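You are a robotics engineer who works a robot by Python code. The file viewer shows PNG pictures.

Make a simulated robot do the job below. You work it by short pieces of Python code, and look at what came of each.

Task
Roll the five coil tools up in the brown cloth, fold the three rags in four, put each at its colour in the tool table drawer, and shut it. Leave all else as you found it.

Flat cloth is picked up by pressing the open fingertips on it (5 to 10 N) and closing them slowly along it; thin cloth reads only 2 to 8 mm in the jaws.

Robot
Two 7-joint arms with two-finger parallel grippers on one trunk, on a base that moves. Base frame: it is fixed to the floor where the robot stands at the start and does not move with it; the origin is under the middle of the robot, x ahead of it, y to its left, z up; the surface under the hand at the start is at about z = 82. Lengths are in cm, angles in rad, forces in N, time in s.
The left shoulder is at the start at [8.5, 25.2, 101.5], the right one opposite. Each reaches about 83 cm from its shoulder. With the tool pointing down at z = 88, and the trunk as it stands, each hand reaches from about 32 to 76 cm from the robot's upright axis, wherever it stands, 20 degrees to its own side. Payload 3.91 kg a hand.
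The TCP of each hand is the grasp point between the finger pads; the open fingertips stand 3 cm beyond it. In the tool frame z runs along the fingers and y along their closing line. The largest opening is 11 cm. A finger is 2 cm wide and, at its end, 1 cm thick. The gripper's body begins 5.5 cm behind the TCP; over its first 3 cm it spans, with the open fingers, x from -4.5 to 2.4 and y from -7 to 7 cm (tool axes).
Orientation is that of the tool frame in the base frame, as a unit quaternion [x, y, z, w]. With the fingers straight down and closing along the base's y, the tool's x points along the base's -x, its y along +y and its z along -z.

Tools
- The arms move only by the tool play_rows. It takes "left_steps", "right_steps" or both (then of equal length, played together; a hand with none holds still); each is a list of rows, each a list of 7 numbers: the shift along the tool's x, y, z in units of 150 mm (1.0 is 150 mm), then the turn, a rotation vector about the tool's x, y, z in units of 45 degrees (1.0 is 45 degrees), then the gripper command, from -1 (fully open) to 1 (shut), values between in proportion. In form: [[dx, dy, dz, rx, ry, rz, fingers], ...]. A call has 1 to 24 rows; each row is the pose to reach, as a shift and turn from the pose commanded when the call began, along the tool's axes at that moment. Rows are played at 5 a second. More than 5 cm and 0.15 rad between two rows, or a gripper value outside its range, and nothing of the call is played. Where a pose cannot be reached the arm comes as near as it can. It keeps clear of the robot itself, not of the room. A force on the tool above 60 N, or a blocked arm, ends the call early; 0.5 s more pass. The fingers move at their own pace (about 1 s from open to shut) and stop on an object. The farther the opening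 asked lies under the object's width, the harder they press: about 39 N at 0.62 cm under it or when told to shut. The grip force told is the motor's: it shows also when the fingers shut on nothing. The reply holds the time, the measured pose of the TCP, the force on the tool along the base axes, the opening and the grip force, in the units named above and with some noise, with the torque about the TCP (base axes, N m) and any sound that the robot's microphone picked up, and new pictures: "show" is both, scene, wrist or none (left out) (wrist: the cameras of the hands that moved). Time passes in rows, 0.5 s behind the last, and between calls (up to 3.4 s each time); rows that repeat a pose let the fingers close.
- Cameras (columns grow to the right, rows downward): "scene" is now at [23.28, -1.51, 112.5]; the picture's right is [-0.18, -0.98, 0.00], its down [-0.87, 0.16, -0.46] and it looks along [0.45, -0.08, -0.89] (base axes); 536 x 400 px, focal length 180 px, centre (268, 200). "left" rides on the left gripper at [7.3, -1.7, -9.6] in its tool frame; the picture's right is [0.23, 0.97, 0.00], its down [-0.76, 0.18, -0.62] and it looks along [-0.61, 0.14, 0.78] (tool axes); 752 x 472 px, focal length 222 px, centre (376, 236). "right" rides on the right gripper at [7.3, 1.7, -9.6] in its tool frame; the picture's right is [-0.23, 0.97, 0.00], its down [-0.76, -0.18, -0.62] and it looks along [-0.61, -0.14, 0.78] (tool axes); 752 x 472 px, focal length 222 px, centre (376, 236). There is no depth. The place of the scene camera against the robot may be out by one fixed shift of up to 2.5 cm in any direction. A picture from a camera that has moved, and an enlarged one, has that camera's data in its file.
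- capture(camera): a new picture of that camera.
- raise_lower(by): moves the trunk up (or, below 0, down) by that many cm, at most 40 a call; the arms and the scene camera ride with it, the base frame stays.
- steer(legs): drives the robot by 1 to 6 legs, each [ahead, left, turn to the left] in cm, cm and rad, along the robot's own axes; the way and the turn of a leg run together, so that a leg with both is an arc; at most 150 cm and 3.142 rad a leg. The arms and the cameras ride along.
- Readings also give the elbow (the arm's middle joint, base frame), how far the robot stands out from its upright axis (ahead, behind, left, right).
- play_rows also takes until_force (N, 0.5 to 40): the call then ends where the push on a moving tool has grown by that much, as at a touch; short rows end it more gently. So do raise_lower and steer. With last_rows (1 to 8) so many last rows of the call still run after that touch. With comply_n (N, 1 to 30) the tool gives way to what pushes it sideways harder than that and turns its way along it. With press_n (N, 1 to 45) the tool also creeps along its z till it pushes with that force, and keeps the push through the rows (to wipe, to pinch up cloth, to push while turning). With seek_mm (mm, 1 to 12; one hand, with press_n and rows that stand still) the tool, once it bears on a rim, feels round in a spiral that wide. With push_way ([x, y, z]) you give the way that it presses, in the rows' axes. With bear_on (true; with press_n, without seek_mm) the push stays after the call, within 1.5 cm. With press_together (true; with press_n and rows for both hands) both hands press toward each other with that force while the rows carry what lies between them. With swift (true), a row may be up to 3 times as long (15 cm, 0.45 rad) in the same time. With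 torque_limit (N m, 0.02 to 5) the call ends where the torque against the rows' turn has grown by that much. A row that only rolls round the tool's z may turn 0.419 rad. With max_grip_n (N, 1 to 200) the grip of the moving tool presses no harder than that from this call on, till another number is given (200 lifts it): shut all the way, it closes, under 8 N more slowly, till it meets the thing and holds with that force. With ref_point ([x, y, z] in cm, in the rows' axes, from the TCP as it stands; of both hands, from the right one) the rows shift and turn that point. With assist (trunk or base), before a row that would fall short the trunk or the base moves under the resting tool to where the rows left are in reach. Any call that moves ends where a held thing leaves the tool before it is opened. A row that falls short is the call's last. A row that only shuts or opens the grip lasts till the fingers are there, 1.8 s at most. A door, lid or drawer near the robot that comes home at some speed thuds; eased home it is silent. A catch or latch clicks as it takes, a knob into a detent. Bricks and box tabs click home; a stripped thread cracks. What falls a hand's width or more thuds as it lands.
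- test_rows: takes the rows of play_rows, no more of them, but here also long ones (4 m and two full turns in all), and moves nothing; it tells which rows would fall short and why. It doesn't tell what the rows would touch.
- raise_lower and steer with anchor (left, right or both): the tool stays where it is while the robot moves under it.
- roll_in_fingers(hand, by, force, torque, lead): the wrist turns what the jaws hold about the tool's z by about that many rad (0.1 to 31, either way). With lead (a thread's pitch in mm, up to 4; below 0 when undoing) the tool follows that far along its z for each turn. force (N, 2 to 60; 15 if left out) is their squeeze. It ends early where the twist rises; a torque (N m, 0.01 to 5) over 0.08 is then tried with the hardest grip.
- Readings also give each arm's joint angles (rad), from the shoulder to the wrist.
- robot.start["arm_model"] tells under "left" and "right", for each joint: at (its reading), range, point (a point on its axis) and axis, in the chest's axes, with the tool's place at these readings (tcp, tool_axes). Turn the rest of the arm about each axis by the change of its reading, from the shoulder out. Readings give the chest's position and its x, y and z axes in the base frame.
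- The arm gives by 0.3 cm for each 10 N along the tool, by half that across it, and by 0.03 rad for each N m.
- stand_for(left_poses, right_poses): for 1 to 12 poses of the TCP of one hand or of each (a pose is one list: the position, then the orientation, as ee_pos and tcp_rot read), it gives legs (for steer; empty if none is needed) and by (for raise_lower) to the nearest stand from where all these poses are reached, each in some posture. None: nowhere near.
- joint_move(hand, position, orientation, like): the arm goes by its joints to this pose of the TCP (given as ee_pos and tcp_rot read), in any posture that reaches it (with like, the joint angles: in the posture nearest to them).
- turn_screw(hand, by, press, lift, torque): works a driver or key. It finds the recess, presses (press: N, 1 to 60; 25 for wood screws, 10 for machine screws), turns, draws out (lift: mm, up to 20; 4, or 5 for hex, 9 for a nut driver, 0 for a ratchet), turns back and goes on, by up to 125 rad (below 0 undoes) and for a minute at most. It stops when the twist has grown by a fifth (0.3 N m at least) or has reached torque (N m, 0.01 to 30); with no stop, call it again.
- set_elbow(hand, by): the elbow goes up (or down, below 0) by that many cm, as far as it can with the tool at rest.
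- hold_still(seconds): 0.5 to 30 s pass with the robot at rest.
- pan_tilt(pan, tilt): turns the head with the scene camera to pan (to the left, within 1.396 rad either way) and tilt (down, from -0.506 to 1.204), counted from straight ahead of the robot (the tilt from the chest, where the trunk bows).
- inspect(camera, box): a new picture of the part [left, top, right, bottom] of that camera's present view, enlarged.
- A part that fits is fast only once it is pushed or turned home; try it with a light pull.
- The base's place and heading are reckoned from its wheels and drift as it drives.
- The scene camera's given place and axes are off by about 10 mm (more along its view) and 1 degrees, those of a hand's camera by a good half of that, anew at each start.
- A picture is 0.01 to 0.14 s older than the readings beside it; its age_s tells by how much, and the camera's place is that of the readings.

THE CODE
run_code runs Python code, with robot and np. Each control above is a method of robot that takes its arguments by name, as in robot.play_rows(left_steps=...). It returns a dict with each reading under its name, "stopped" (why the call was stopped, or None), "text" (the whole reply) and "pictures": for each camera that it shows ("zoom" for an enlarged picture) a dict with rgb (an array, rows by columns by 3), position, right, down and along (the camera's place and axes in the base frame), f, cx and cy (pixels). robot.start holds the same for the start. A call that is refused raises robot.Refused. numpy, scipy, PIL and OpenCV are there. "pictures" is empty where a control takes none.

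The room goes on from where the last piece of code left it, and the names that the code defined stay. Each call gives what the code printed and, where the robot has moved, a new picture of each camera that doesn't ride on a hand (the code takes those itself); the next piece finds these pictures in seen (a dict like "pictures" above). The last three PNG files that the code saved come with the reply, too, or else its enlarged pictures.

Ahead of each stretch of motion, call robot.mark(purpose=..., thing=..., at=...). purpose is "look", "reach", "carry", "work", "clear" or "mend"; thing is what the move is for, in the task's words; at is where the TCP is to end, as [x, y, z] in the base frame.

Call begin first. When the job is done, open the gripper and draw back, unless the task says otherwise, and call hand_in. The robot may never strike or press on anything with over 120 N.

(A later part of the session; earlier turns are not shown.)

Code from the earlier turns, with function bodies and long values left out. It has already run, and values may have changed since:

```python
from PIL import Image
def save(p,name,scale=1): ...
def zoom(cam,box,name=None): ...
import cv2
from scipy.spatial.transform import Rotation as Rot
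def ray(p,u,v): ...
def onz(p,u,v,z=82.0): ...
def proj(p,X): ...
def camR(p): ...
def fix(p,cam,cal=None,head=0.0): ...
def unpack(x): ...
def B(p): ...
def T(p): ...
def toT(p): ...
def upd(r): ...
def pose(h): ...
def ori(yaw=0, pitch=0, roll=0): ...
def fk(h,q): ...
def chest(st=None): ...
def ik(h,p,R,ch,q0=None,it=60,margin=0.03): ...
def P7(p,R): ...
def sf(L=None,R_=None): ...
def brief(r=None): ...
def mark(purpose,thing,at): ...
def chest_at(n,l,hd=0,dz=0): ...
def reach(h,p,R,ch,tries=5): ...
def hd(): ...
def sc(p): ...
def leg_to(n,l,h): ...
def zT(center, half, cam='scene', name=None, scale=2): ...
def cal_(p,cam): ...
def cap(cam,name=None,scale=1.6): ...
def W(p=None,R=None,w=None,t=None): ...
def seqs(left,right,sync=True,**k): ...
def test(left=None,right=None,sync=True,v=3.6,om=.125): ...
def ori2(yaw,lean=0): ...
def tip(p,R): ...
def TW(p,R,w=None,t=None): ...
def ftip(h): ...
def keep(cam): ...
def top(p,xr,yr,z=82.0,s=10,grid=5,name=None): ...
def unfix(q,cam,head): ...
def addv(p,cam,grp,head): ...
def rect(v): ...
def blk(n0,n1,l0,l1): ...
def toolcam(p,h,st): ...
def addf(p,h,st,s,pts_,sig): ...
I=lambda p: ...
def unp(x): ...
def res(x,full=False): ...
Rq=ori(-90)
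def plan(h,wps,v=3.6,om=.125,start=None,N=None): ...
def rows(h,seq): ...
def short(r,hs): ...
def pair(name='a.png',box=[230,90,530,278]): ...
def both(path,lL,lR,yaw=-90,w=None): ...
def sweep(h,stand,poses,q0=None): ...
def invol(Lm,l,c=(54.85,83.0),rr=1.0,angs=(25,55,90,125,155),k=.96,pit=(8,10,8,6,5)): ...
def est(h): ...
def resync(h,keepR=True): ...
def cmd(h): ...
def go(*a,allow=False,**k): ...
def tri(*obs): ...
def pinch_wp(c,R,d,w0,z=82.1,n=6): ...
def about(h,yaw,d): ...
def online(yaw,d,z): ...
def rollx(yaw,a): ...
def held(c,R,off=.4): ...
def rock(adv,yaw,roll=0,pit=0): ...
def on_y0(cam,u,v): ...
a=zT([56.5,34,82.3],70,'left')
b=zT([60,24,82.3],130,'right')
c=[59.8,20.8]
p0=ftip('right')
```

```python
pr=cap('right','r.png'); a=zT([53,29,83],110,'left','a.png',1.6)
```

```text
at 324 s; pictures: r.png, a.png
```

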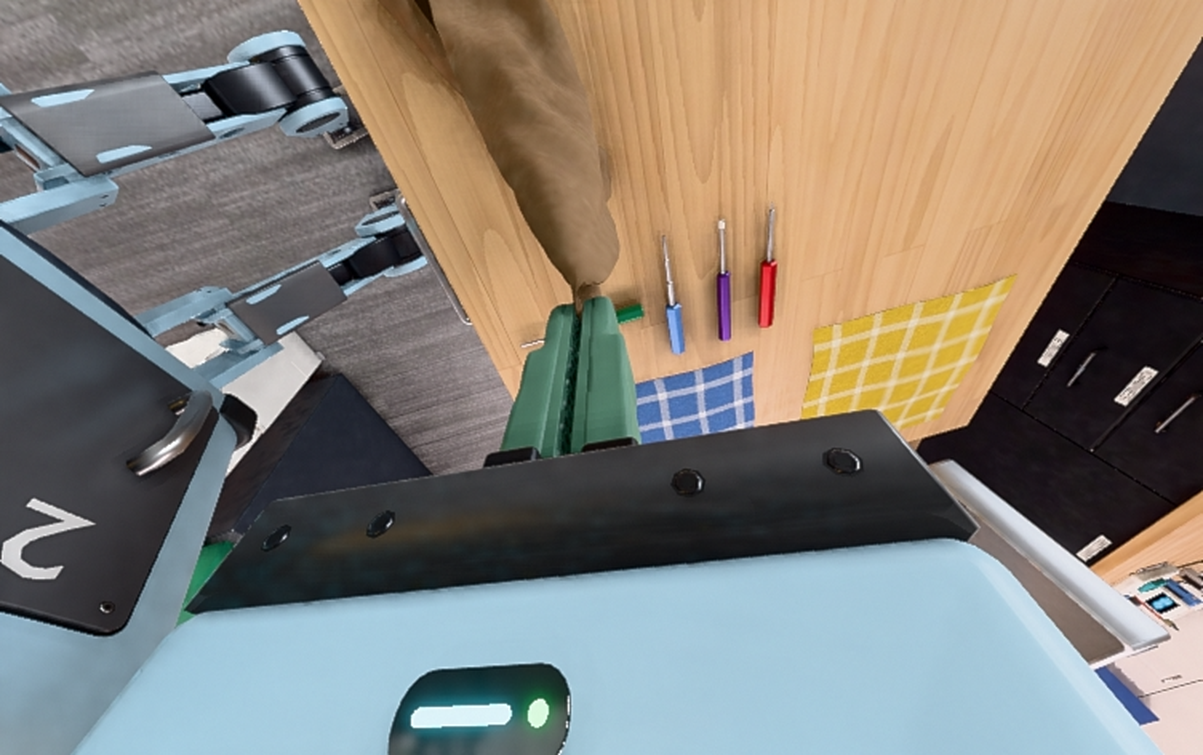

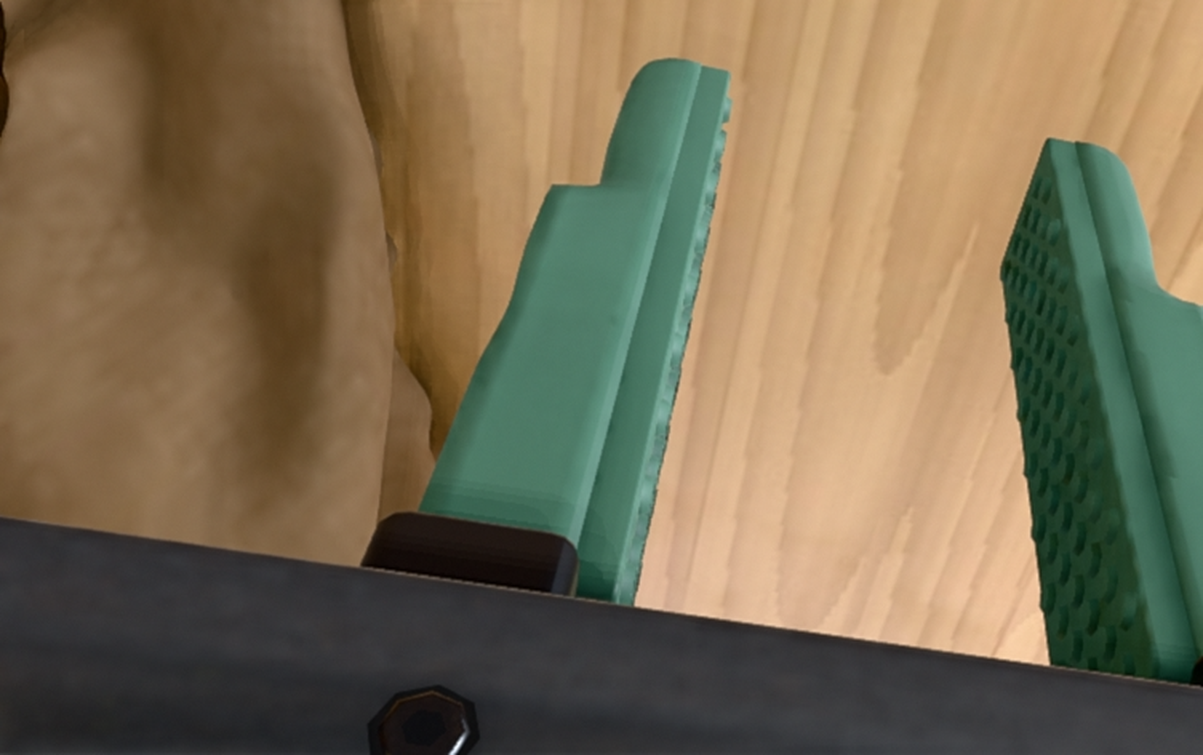

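```python
print(cap('scene')['position'])
for pit in (30,45,60):
    test(right=[TW([54,24,115],ori(-90,pit*.6),0),TW([58,25,127],ori(-90,pit),0)])
test(left=[TW([57,46,97],ori(-90,0,-35),4),TW([57,44,103],ori(-90,0,-75),4)])
```

```text
[ 27.63  29.07 126.99]
8 rows: right hand would fall short: row 7, 8 (row 7: the arm would meet the robot's body; short by 1.1 cm and 0.017 rad; the last pose is in reach with the trunk moved by 5.0 cm; with assist the robot looks for a place from which the rows are in reach)
8 rows: right hand would fall short: row 6, 7, 8 (row 6: the arm would meet the robot's body; short by 0.7 cm and 0.017 rad; the last pose is in reach with the trunk moved by 5.0 cm; with assist the robot looks for a place from which the rows are in reach)
8 rows: right hand would fall short: row 6, 7, 8 (row 6: the arm would meet the robot's body; short by 0.8 cm and 0.035 rad; the last pose is in reach with the trunk moved by 5.0 cm; with assist the robot looks for a place from which the rows are in reach)
11 rows: every row is in reach
at 324 s; pictures: scene
```

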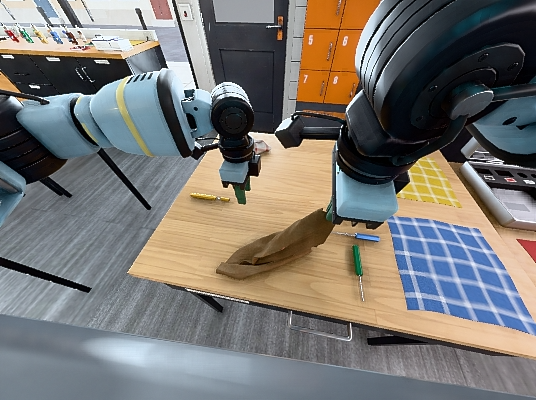

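```python
import io,contextlib
def ok(**k):
    f=io.StringIO()
    with contextlib.redirect_stdout(f): r=test(**k)
    return 'every row is in reach' in r['text']
for pos in ([58,20,125],[64,24,125],[64,24,120],[62,22,122]):
    print(pos,[(pit,ro) for pit in (20,45,70) for ro in (0,20,40) if ok(right=[TW([(46+pos[0])/2+2,22,112],ori(-90,(10+pit)/2,ro/2),0),TW(pos,ori(-90,pit,ro),0)])])
```

```text
[58, 20, 125] [(20, 0), (20, 20), (20, 40), (45, 40), (70, 0), (70, 20), (70, 40)]
[64, 24, 125] [(20, 0), (20, 20), (20, 40), (45, 0), (45, 20), (45, 40), (70, 0), (70, 20), (70, 40)]
[64, 24, 120] [(20, 0), (20, 20), (20, 40), (45, 0), (45, 20), (45, 40), (70, 0), (70, 20), (70, 40)]
[62, 22, 122] [(20, 0), (20, 20), (20, 40), (45, 0), (45, 20), (45, 40), (70, 0), (70, 20), (70, 40)]
at 324 s; pictures: scene
```

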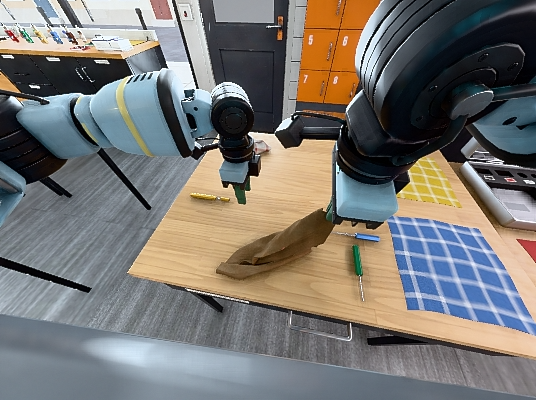

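```python
mark('mend','brown cloth',[63,25,128])
r=go(right=[TW([54,23,113],ori(-90,15),0),TW([63,25.5,125],ori(-90,20),0)],left=[TW([59,46,97],ori(-90,0,-35),4),TW([61,46,102],ori(-90,0,-75),4)],v=2.6)
pl=cap('left','l.png'); z=zT([62,26,102],130,'scene','b.png',2)
```

```text
l tip [ 61.1   46.1  101.98] z [ 0.   -0.97 -0.26] w 3.97 g 0.0 F [-0.5 -0.7 -0.2] q [ 1.59  0.9  -1.05  1.47  2.52 -1.2  -1.32] el [ 32.  77. 105.]
r tip [ 63.15  25.39 124.86] z [ 0.34 -0.01 -0.94] w 0.19 g 11.1 F [ 0.5 -0.3 -0.2] q [ 2.63  0.14 -1.45  1.14 -1.42  1.84 -0.5 ] el [ 43.   1. 132.]
  t 327.0 rows 11 {'left': array([ 0.1 ,  0.1 , -0.02]), 'right': array([ 0.17, -0.08, -0.13])}
at 328 s; pictures: scene, l.png, b.png
```

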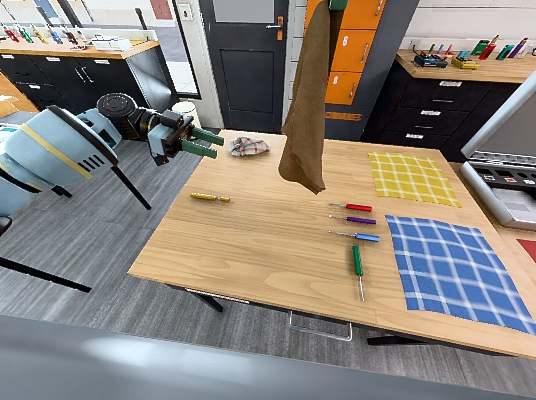

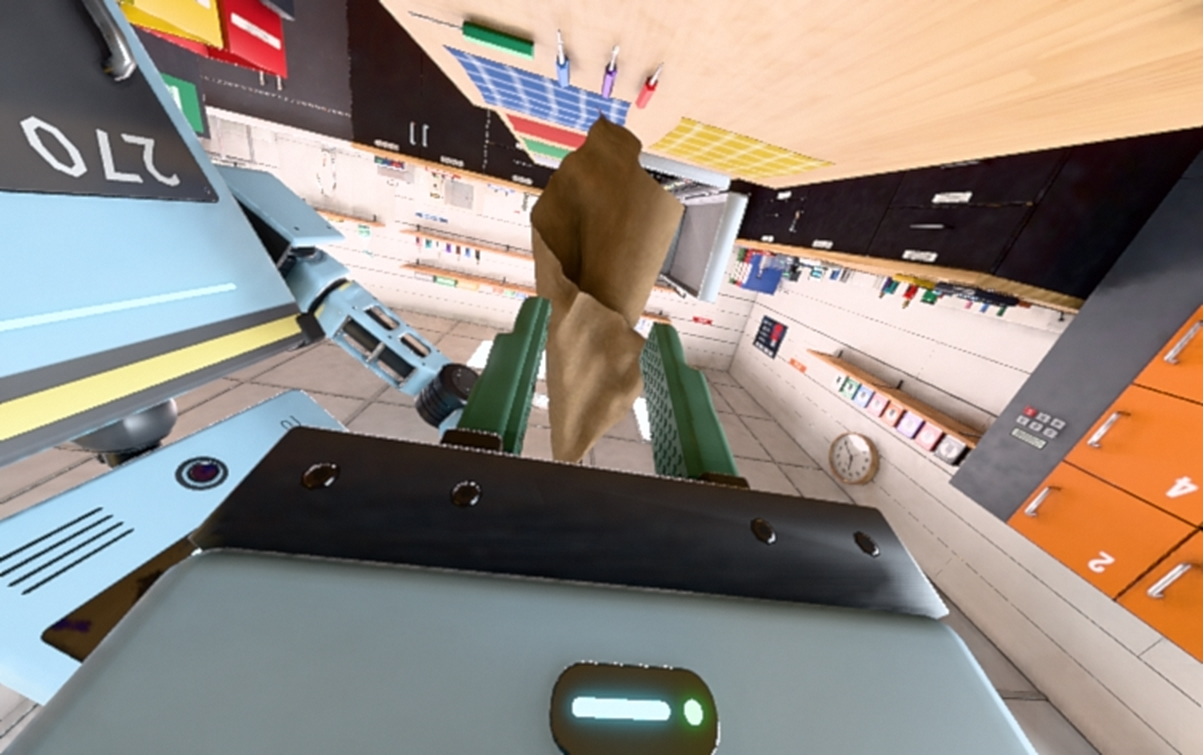

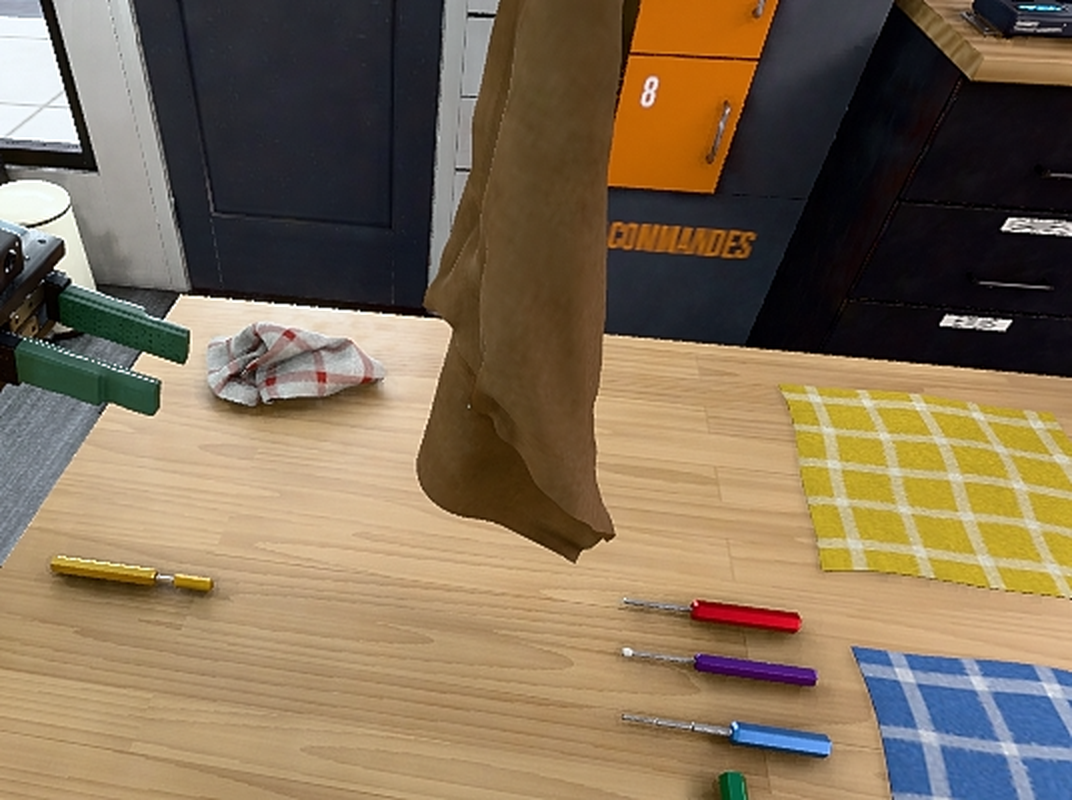

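```python
def enh(p,name,scale=2,rot=0,g=0.7):
    a=np.asarray(p['rgb']).astype(float)/255
    lab=cv2.cvtColor((a**g*255).astype(np.uint8),cv2.COLOR_RGB2LAB); lab[...,0]=cv2.createCLAHE(3.0,(4,4)).apply(lab[...,0]); a=cv2.cvtColor(lab,cv2.COLOR_LAB2RGB)
    im=Image.fromarray(a).resize((int(a.shape[1]*scale),int(a.shape[0]*scale)),Image.LANCZOS)
    if rot: im=im.rotate(rot)
    im.save(name)
zl=zT([63,29,102],150,'left'); enh(zl,'a.png',1.6,180)
zs=zT([63,28,103],70,'scene'); enh(zs,'b.png',2)
pr=cap('right','r.png')
```

```text
at 331 s; pictures: a.png, b.png, r.png
```

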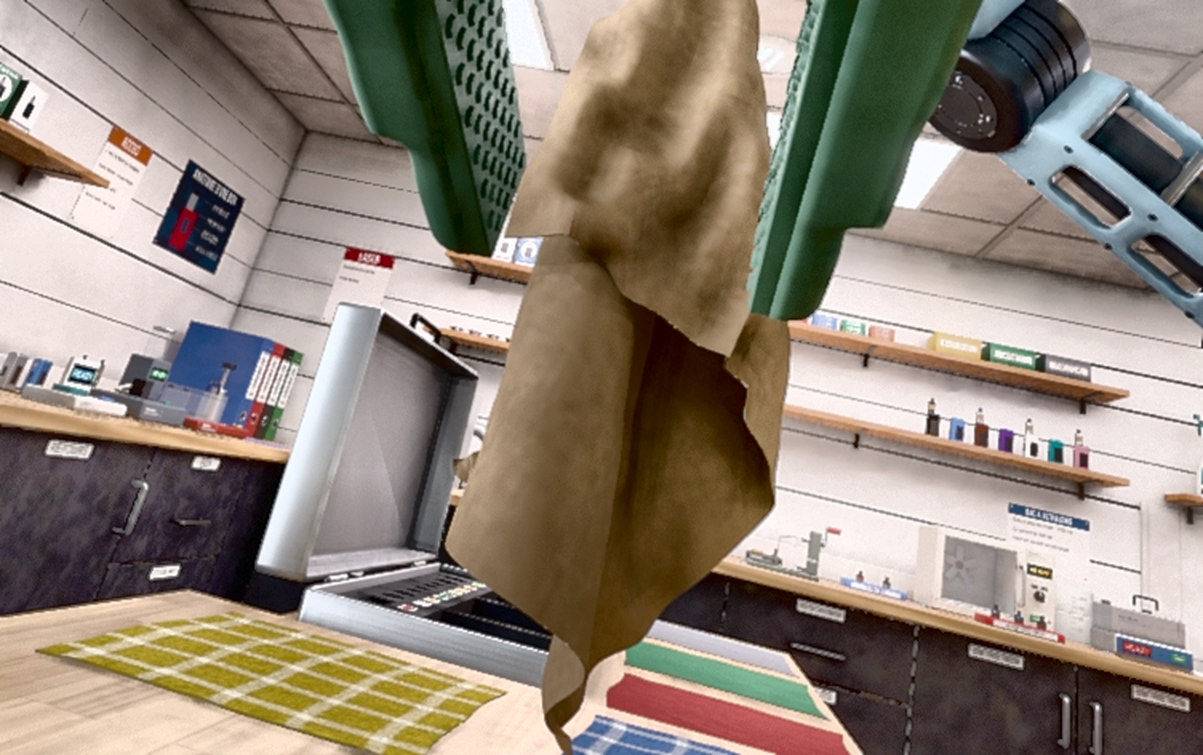

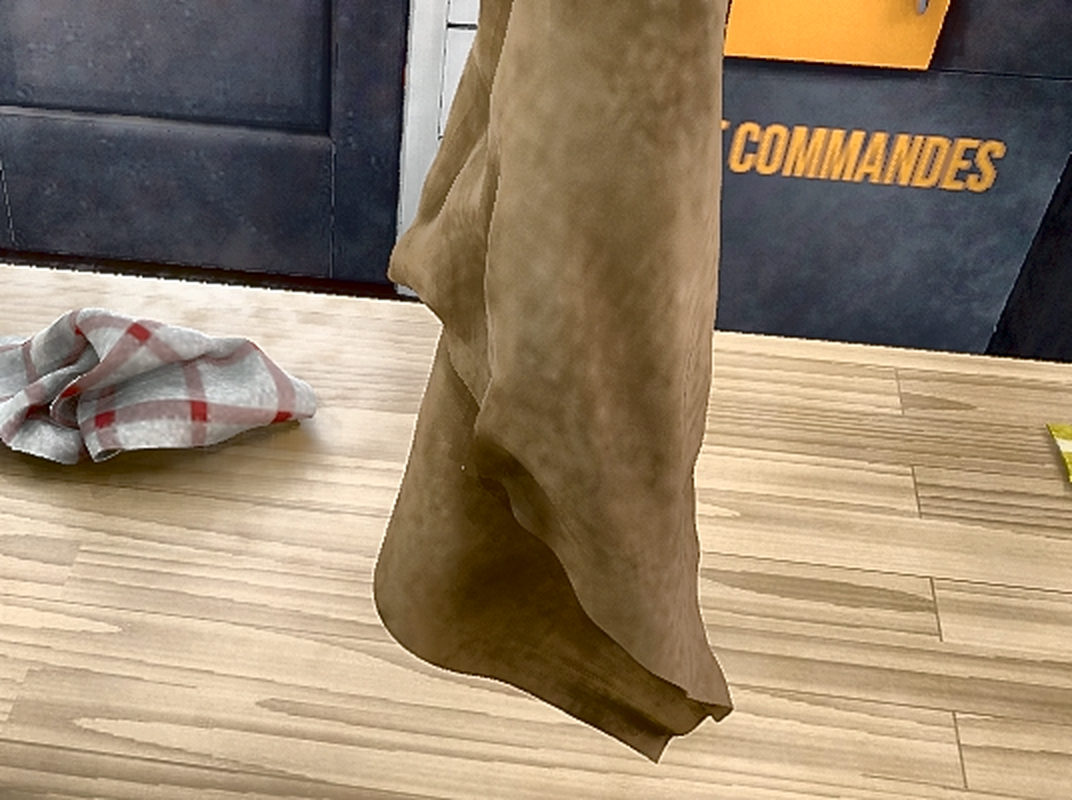

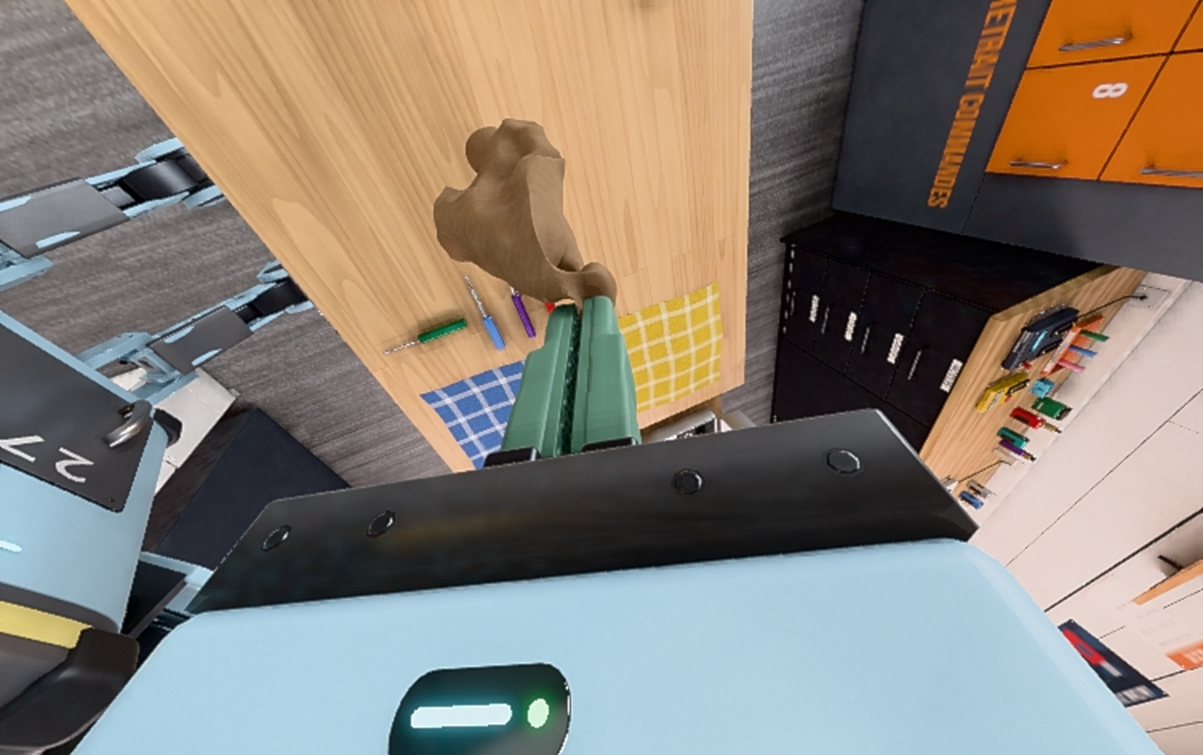

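```python
zl=zT([65,29,104],70,'left'); zs=zT([64,29,104],45,'scene'); zr=zT([65,28,104],70,'right')
enh(zl,'a.png',1.4,0); 
def epi(src,u,v,dst,ts,scale=1.4):
    d=ray(src,u,v); o=np.array(src['position']); im=np.asarray(dst['rgb']).astype(float)/255; im=(im**.7*255).astype(np.uint8)
    im=cv2.resize(im,None,fx=scale,fy=scale,interpolation=cv2.INTER_CUBIC)
    for t in ts:
        X=o+d*(t-o[1])/d[1]; q=proj(dst,X)*scale
        cv2.circle(im,(int(q[0]),int(q[1])),2,(255,0,0),-1); cv2.putText(im,'%g'%t,(int(q[0])+3,int(q[1])-4),0,.4,(0,0,255),1,cv2.LINE_AA)
    return im
```

```text
at 331 s; pictures: a.png
```

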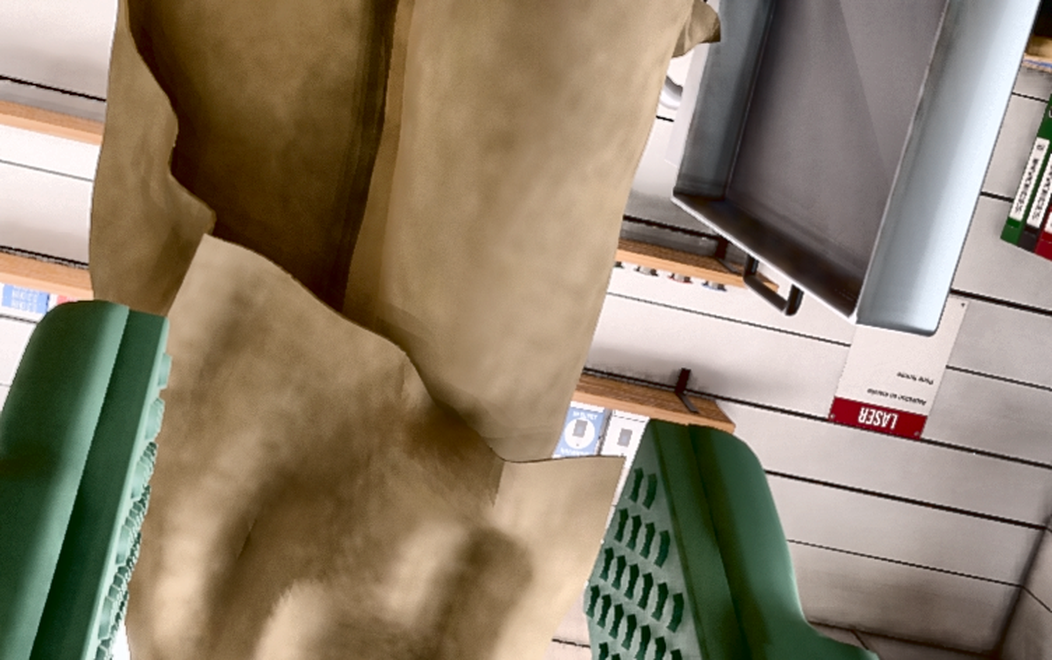

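```python
a=epi(zl,625/1.4,456/1.4,zs,np.arange(24,36,1.),1.8); b=epi(zl,625/1.4,456/1.4,zr,np.arange(24,36,1.),1.4)
Image.fromarray(a).save('a.png'); Image.fromarray(b).save('b.png')
d=ray(zl,625/1.4,456/1.4); o=np.array(zl['position'])
for t in range(26,35,2): X=o+d*(t-o[1])/d[1]; print(np.round(X,1),np.linalg.norm(X-ftip('right')))
```

```text
[ 68.3  26.  106.7] 18.85496908512856
[ 67.8  28.  106.2] 19.375146564420277
[ 67.3  30.  105.7] 20.107946924937075
[ 66.8  32.  105.2] 21.03115628374037
[ 66.2  34.  104.7] 22.120947531194126
at 331 s; pictures: a.png, b.png
```

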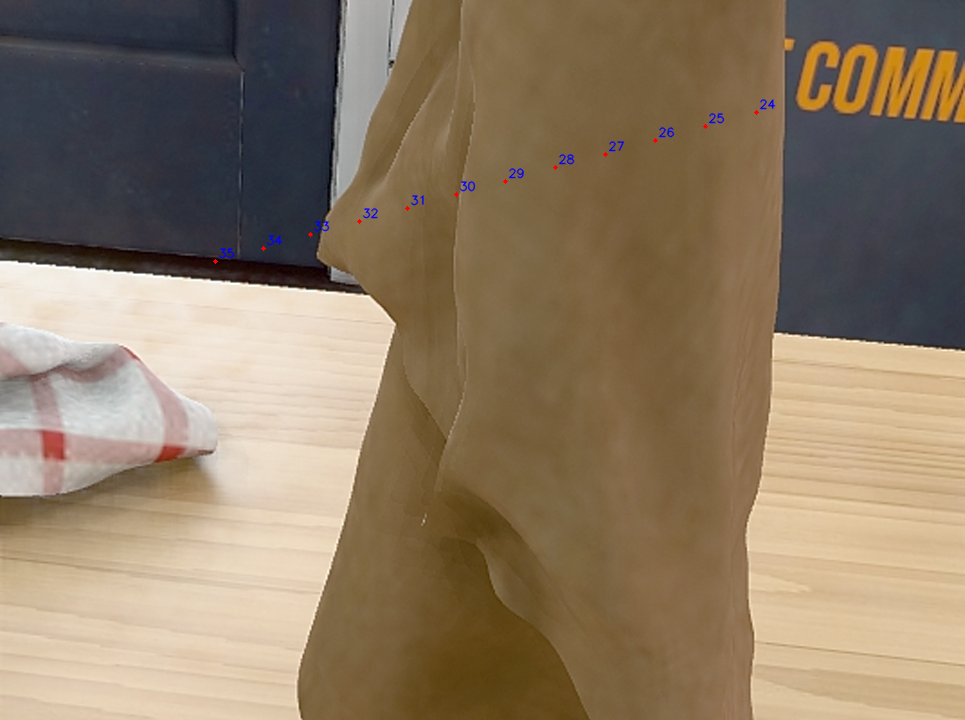

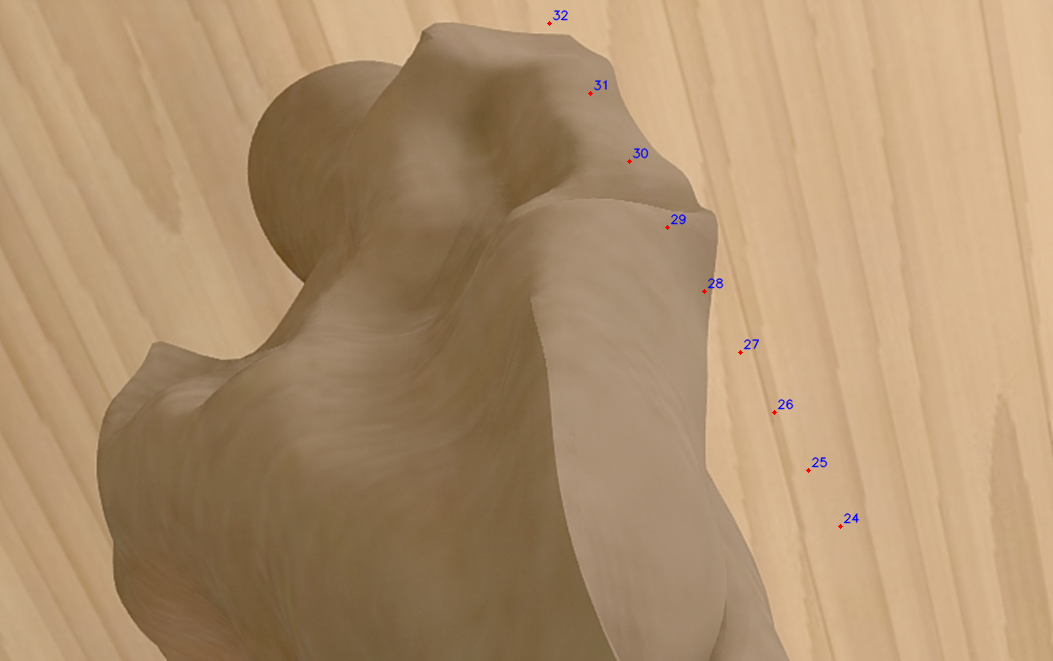

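```python
X,e=tri((zl,500/1.4,460/1.4),(zs,320/1.8,255/1.8)); print(X,e)
zl0=zl
Rl=ori(-90,0,-85)
mark('mend','brown cloth',X+[0,1.5,1.2])
r=go(left=[TW(X+[0,4.5,1.2],Rl,3.6)],v=2.5)
robot.hold_still(seconds=0.5)
zl=zT(X+[0,0,0],110,'left'); enh(zl,'a.png',1.4,0); zs=zT(X,45,'scene'); enh(zs,'b.png',1.8)
```

```text
[ 64.53  32.59 105.61] 0.0390853369663058
l tip [ 64.55  36.85 106.8 ] z [-0.   -1.   -0.09] w 3.58 g 0.0 F [-0.6  0.1 -0.2] q [ 1.6   0.66 -0.97  1.39  2.51 -1.09 -1.26] el [ 37.  71. 103.]
  t 333.0 rows 5 {'left': array([ 0.02, -0.23, -0.01])}
at 334 s; pictures: scene, a.png, b.png
```

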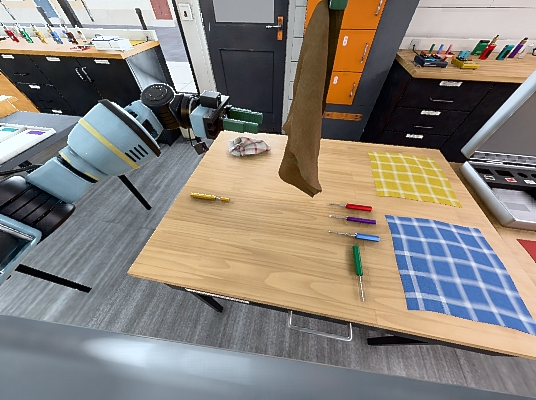

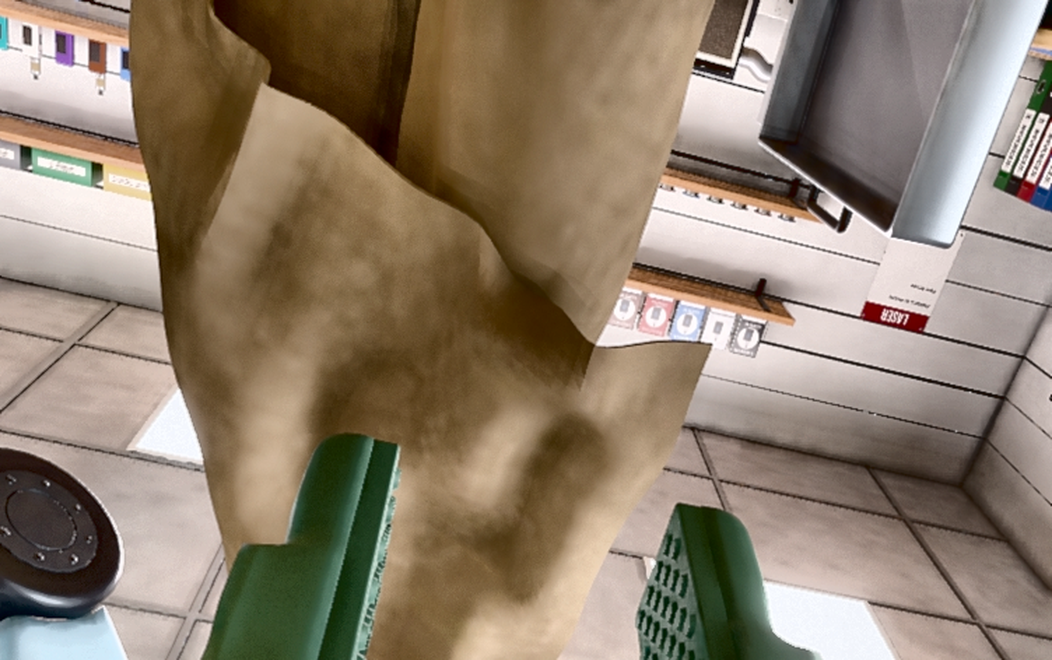

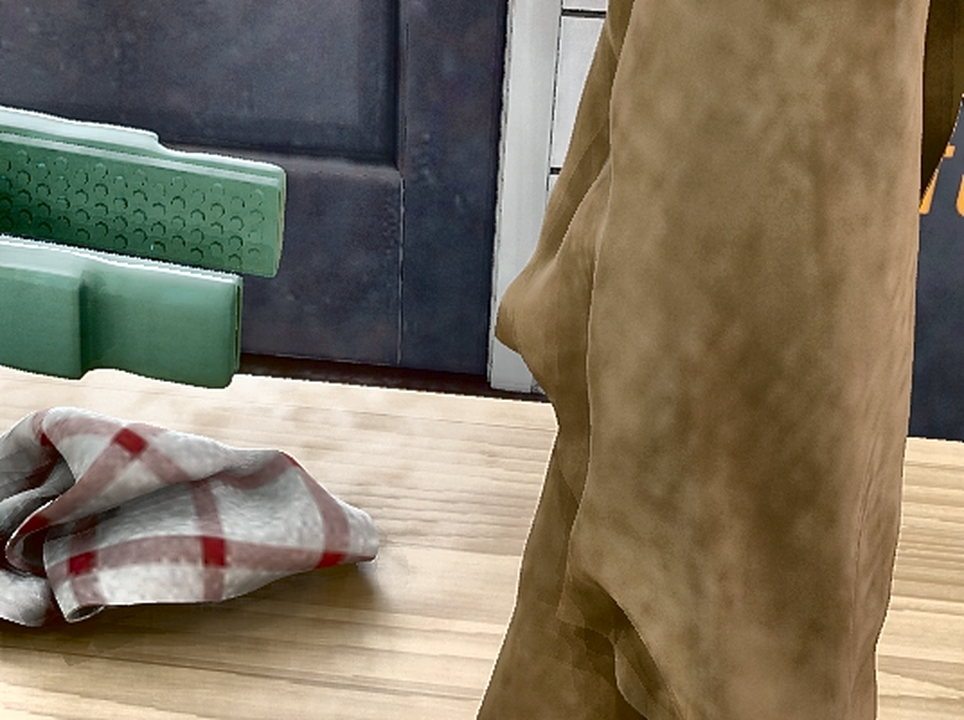

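```python
for nm,a,b in (('corner',(625,456),(711,345)),('ridge',(500,460),(595,344)),('k1',(408,355),(482,230)),('pleat',(205,235),(262,85))):
    print(nm,tri((zl0,a[0]/1.4,a[1]/1.4),(zl,b[0]/1.4,b[1]/1.4)))
print(tri((zl,595/1.4,344/1.4),(zs,498/1.8,338/1.8)))
a=epi(zl,711/1.4,345/1.4,zs,np.arange(26,36,1.),1.8); Image.fromarray(a).save('a.png')
zr=zT([65,29,105],55,'right'); b=epi(zl,711/1.4,345/1.4,zr,np.arange(26,36,1.),1.4); Image.fromarray(b).save('b.png')
```

```text
corner (array([ 82.4 , -27.42, 120.46]), np.float64(0.3253722589105619))
ridge (array([ 69.6 ,   5.01, 113.19]), np.float64(0.1541783430001493))
k1 (array([ 63.75,  22.21, 106.4 ]), np.float64(0.0038541011394346053))
pleat (array([ 58.87,  25.71, 104.05]), np.float64(0.05795611535476993))
(array([ 65.66,  32.39, 105.58]), np.float64(0.0359058595220058))
at 334 s; pictures: a.png, b.png
```

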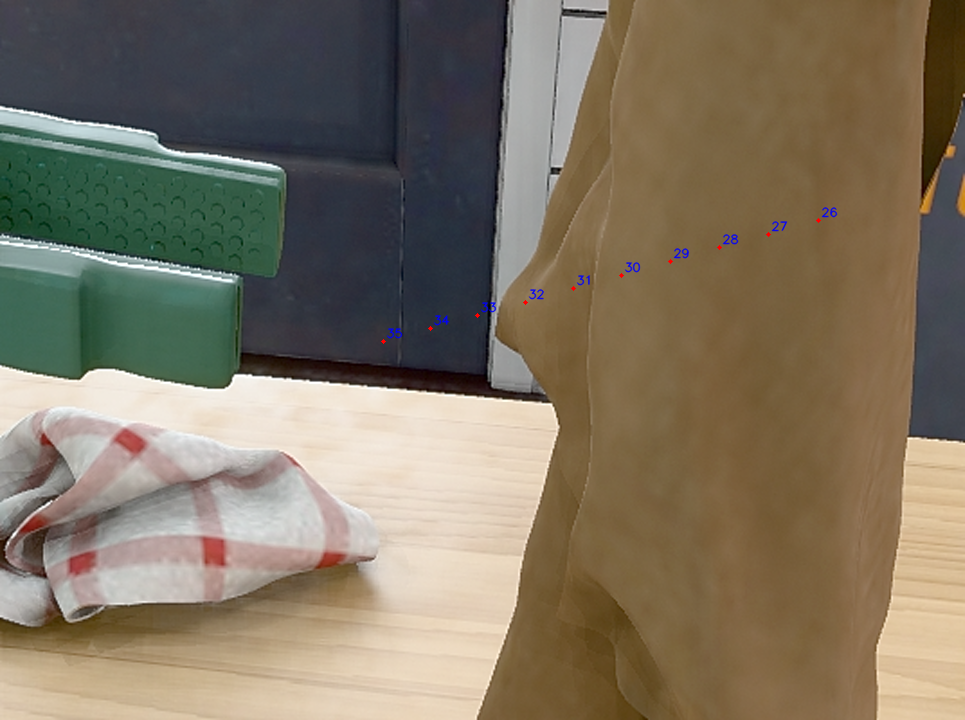

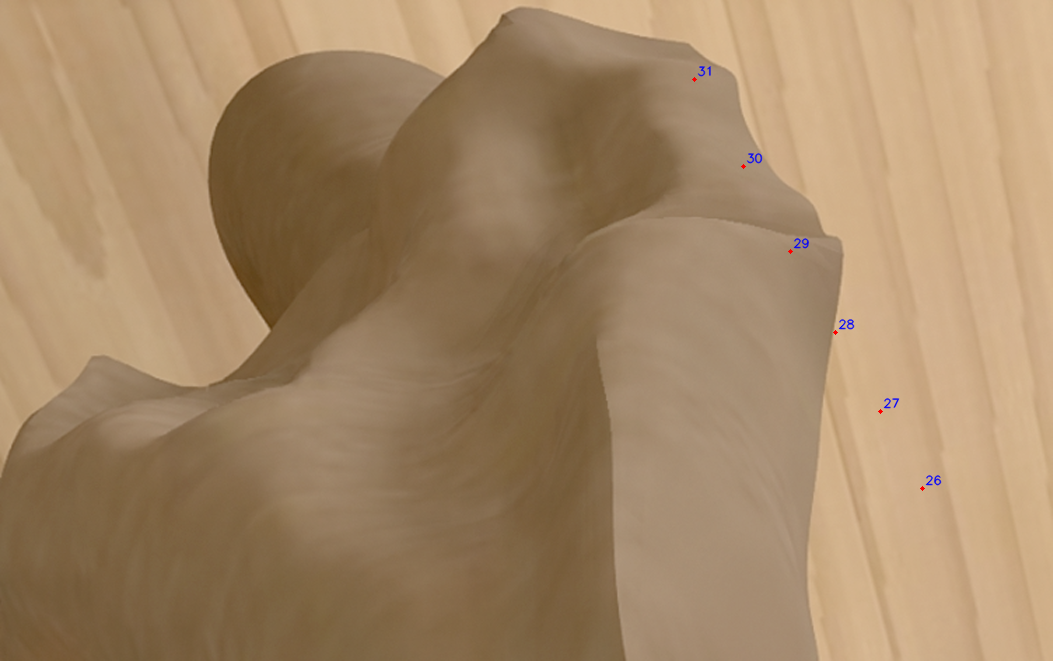

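```python
Rz=lambda a:Rot.from_rotvec([0,0,np.radians(a)])
pR=np.array([63,25.5,125]); Rr=Rz(85)*ori(-90,20)
Rl=Rz(-20)*ori(-90,0,-85)
mark('mend','brown cloth',[61,39,107])
r=go(right=[TW(pR,Rr,0)],left=[TW([60.3,36.5,106.8],Rl,3.2)],om=.1)
robot.hold_still(seconds=1.5)
X=np.array([58,30.5,105.5])
zl=zT(X+[0,0,0],130,'left'); enh(zl,'a.png',1.4,0); zs=zT(X,55,'scene'); enh(zs,'b.png',1.8); zr=zT(X,75,'right'); enh(zr,'c.png',1.4)
```

```text
l tip [ 60.4   36.52 106.73] z [-0.34 -0.94 -0.09] w 3.18 g 0.2 F [-0.8 -0.5  0.8] q [ 1.61  0.51 -0.89  1.21  2.51 -1.51 -1.31] el [ 40.  68. 102.]
r tip [ 63.27  25.57 124.88] z [ 0.03  0.34 -0.94] w 0.19 g 10.7 F [ 0.3 -0.1 -0.3] q [ 2.47  0.18 -1.2   0.95 -1.27  1.87 -2.03] el [ 45.  -0. 128.]
  t 337.4 rows 15 {'left': array([ 0.1 ,  0.02, -0.07]), 'right': array([ 0.28,  0.08, -0.12])}
at 339 s; pictures: scene, a.png, b.png, c.png
```

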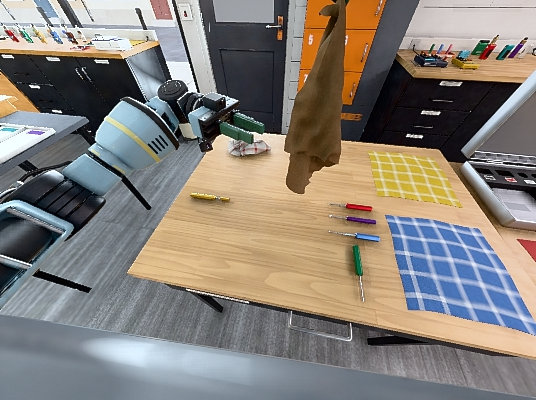

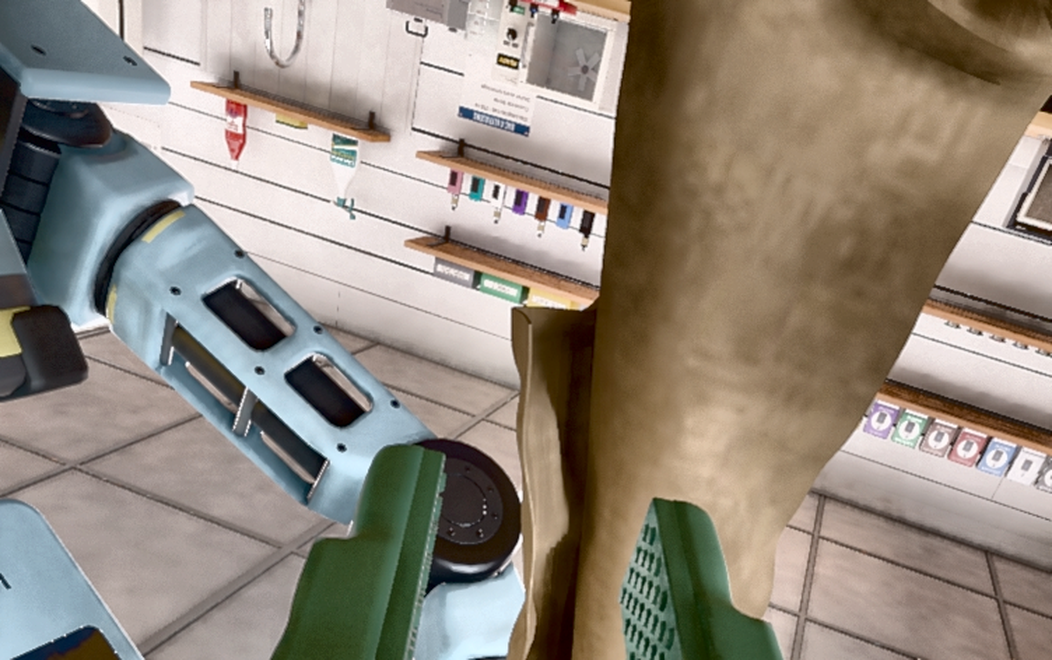

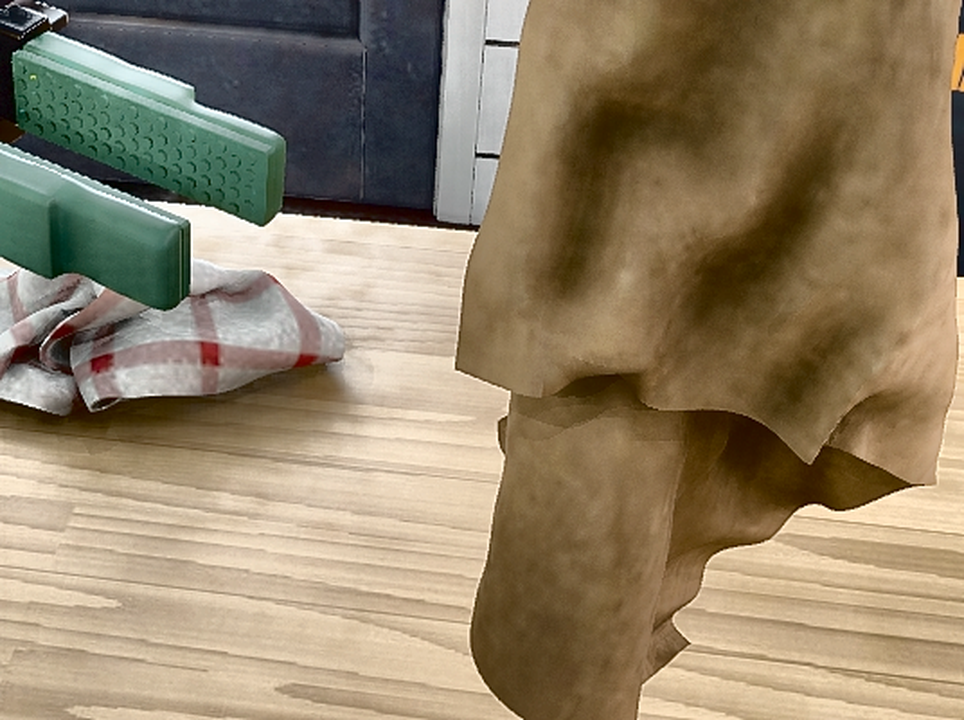

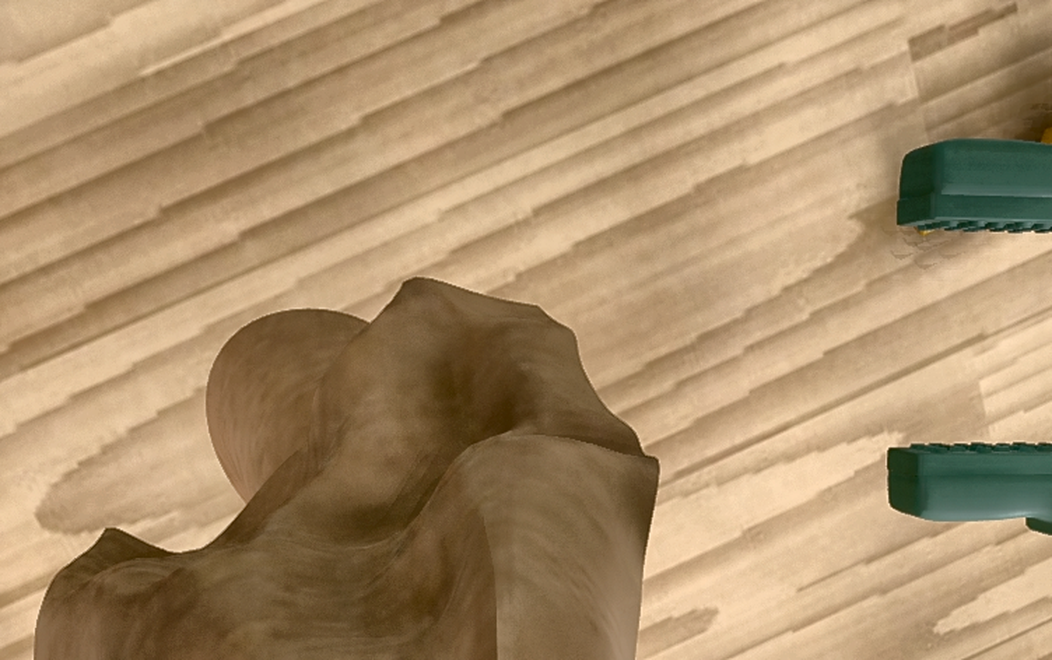

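```python
X,e=tri((zl,523/1.4,308/1.4),(zs,456/1.8,368/1.8)); print(X,e)
zdir=Rl.apply([0,0,1]); g=X+[0,0,1.3]+2.0*zdir
mark('mend','brown cloth',g-3*zdir)
r=go(left=[TW(g-3.2*zdir,Rl,3.0),TW(g,Rl,2.6,t=3),TW(g,Rl,0,t=3)],v=2.0,max_grip_n=200)
zl=zT(g,130,'left'); enh(zl,'a.png',1.4,0); zs=zT(g,55,'scene'); enh(zs,'b.png',1.8)
```

```text
[ 58.08  31.14 105.05] 0.15271914226161043
l tip [ 57.41  29.43 106.12] z [-0.34 -0.94 -0.09] w 0.16 g 39.2 F [ 0.5  0.6 -0.6] q [ 1.56  0.46 -0.93  1.4   2.45 -1.31 -1.24] el [ 40.  66. 101.]
  t 341.4 rows 9 {'left': array([ 0.01,  0.16, -0.05])}
at 342 s; pictures: scene, a.png, b.png
```

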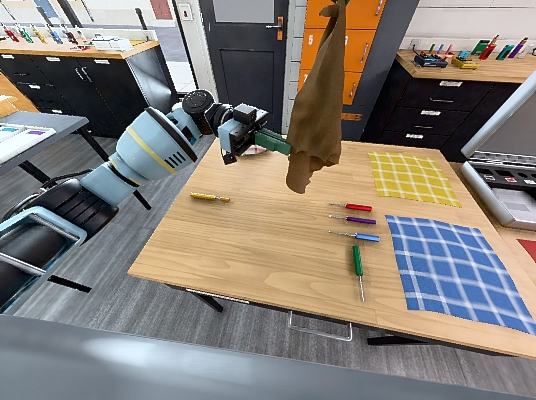

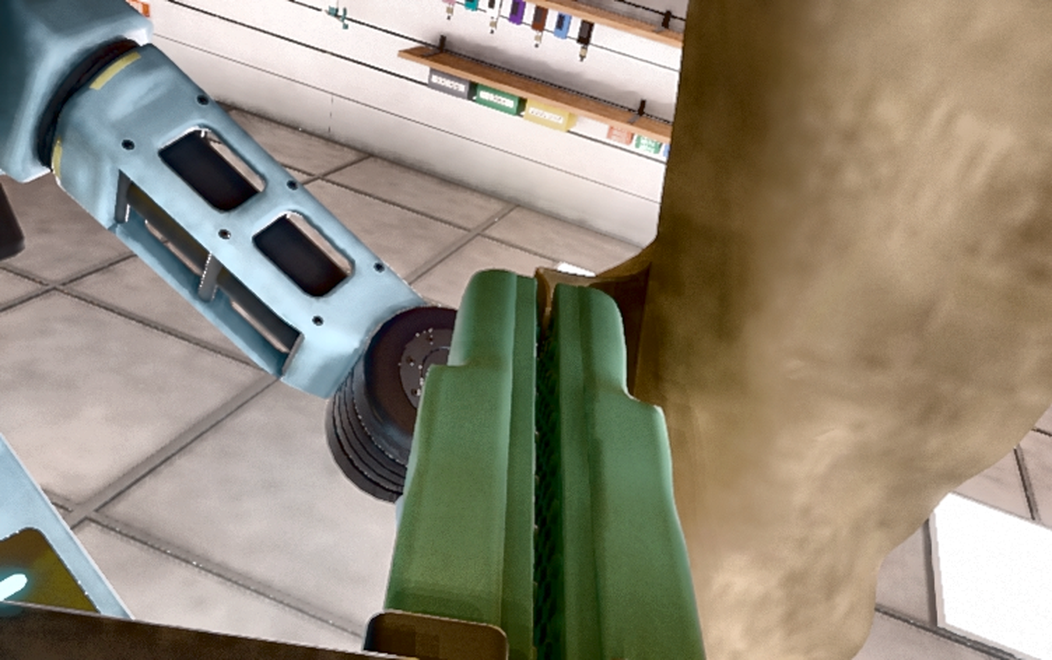

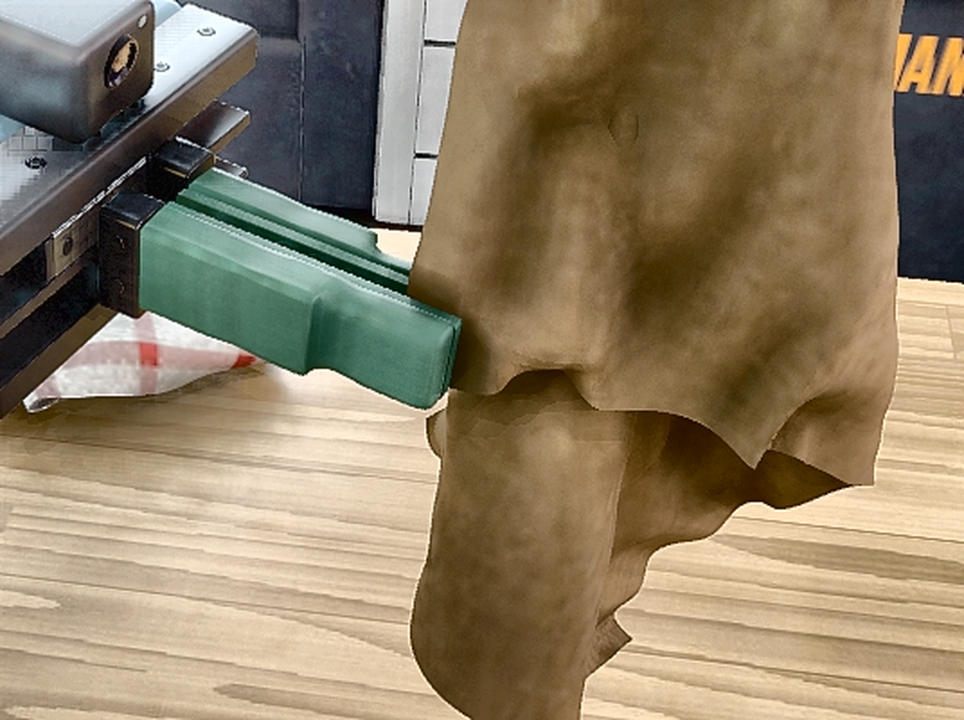

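```python
mark('mend','brown cloth',[60,43.5,123])
Lw=[TW([59,38.5,110],Rz(-10)*ori(-90,8,-45),0),TW([61,43.5,120],ori(-90,20),0)]
Rw=[TW([62,23.5,123.5],Rz(42)*ori(-90,20),0),TW([61,22.3,120],ori(-90,20),0)]
r=go(left=Lw,right=Rw,om=.11)
robot.hold_still(seconds=0.5)
zs=zT([60,33,103],160,'scene'); enh(zs,'b.png',2); pair('a.png')
```

```text
l tip [ 60.84  43.51 119.87] z [ 0.34 -0.   -0.94] w 0.16 g 39.3 F [-0.6  0.5  0. ] q [ 2.47  0.51 -1.34  1.55  1.65 -1.83 -0.56] el [ 39.  67. 127.]
r tip [ 61.05  22.35 119.99] z [ 0.34 -0.   -0.94] w 0.19 g 10.8 F [ 0.5 -0.7  0.5] q [ 2.56  0.32 -1.45  1.46 -1.43  1.78 -0.35] el [ 44.  -5. 130.]
  t 345.6 rows 15 {'left': array([-0.15,  0.02, -0.13]), 'right': array([ 0.06,  0.06, -0.01])}
at 347 s; pictures: scene, b.png, a.png
```

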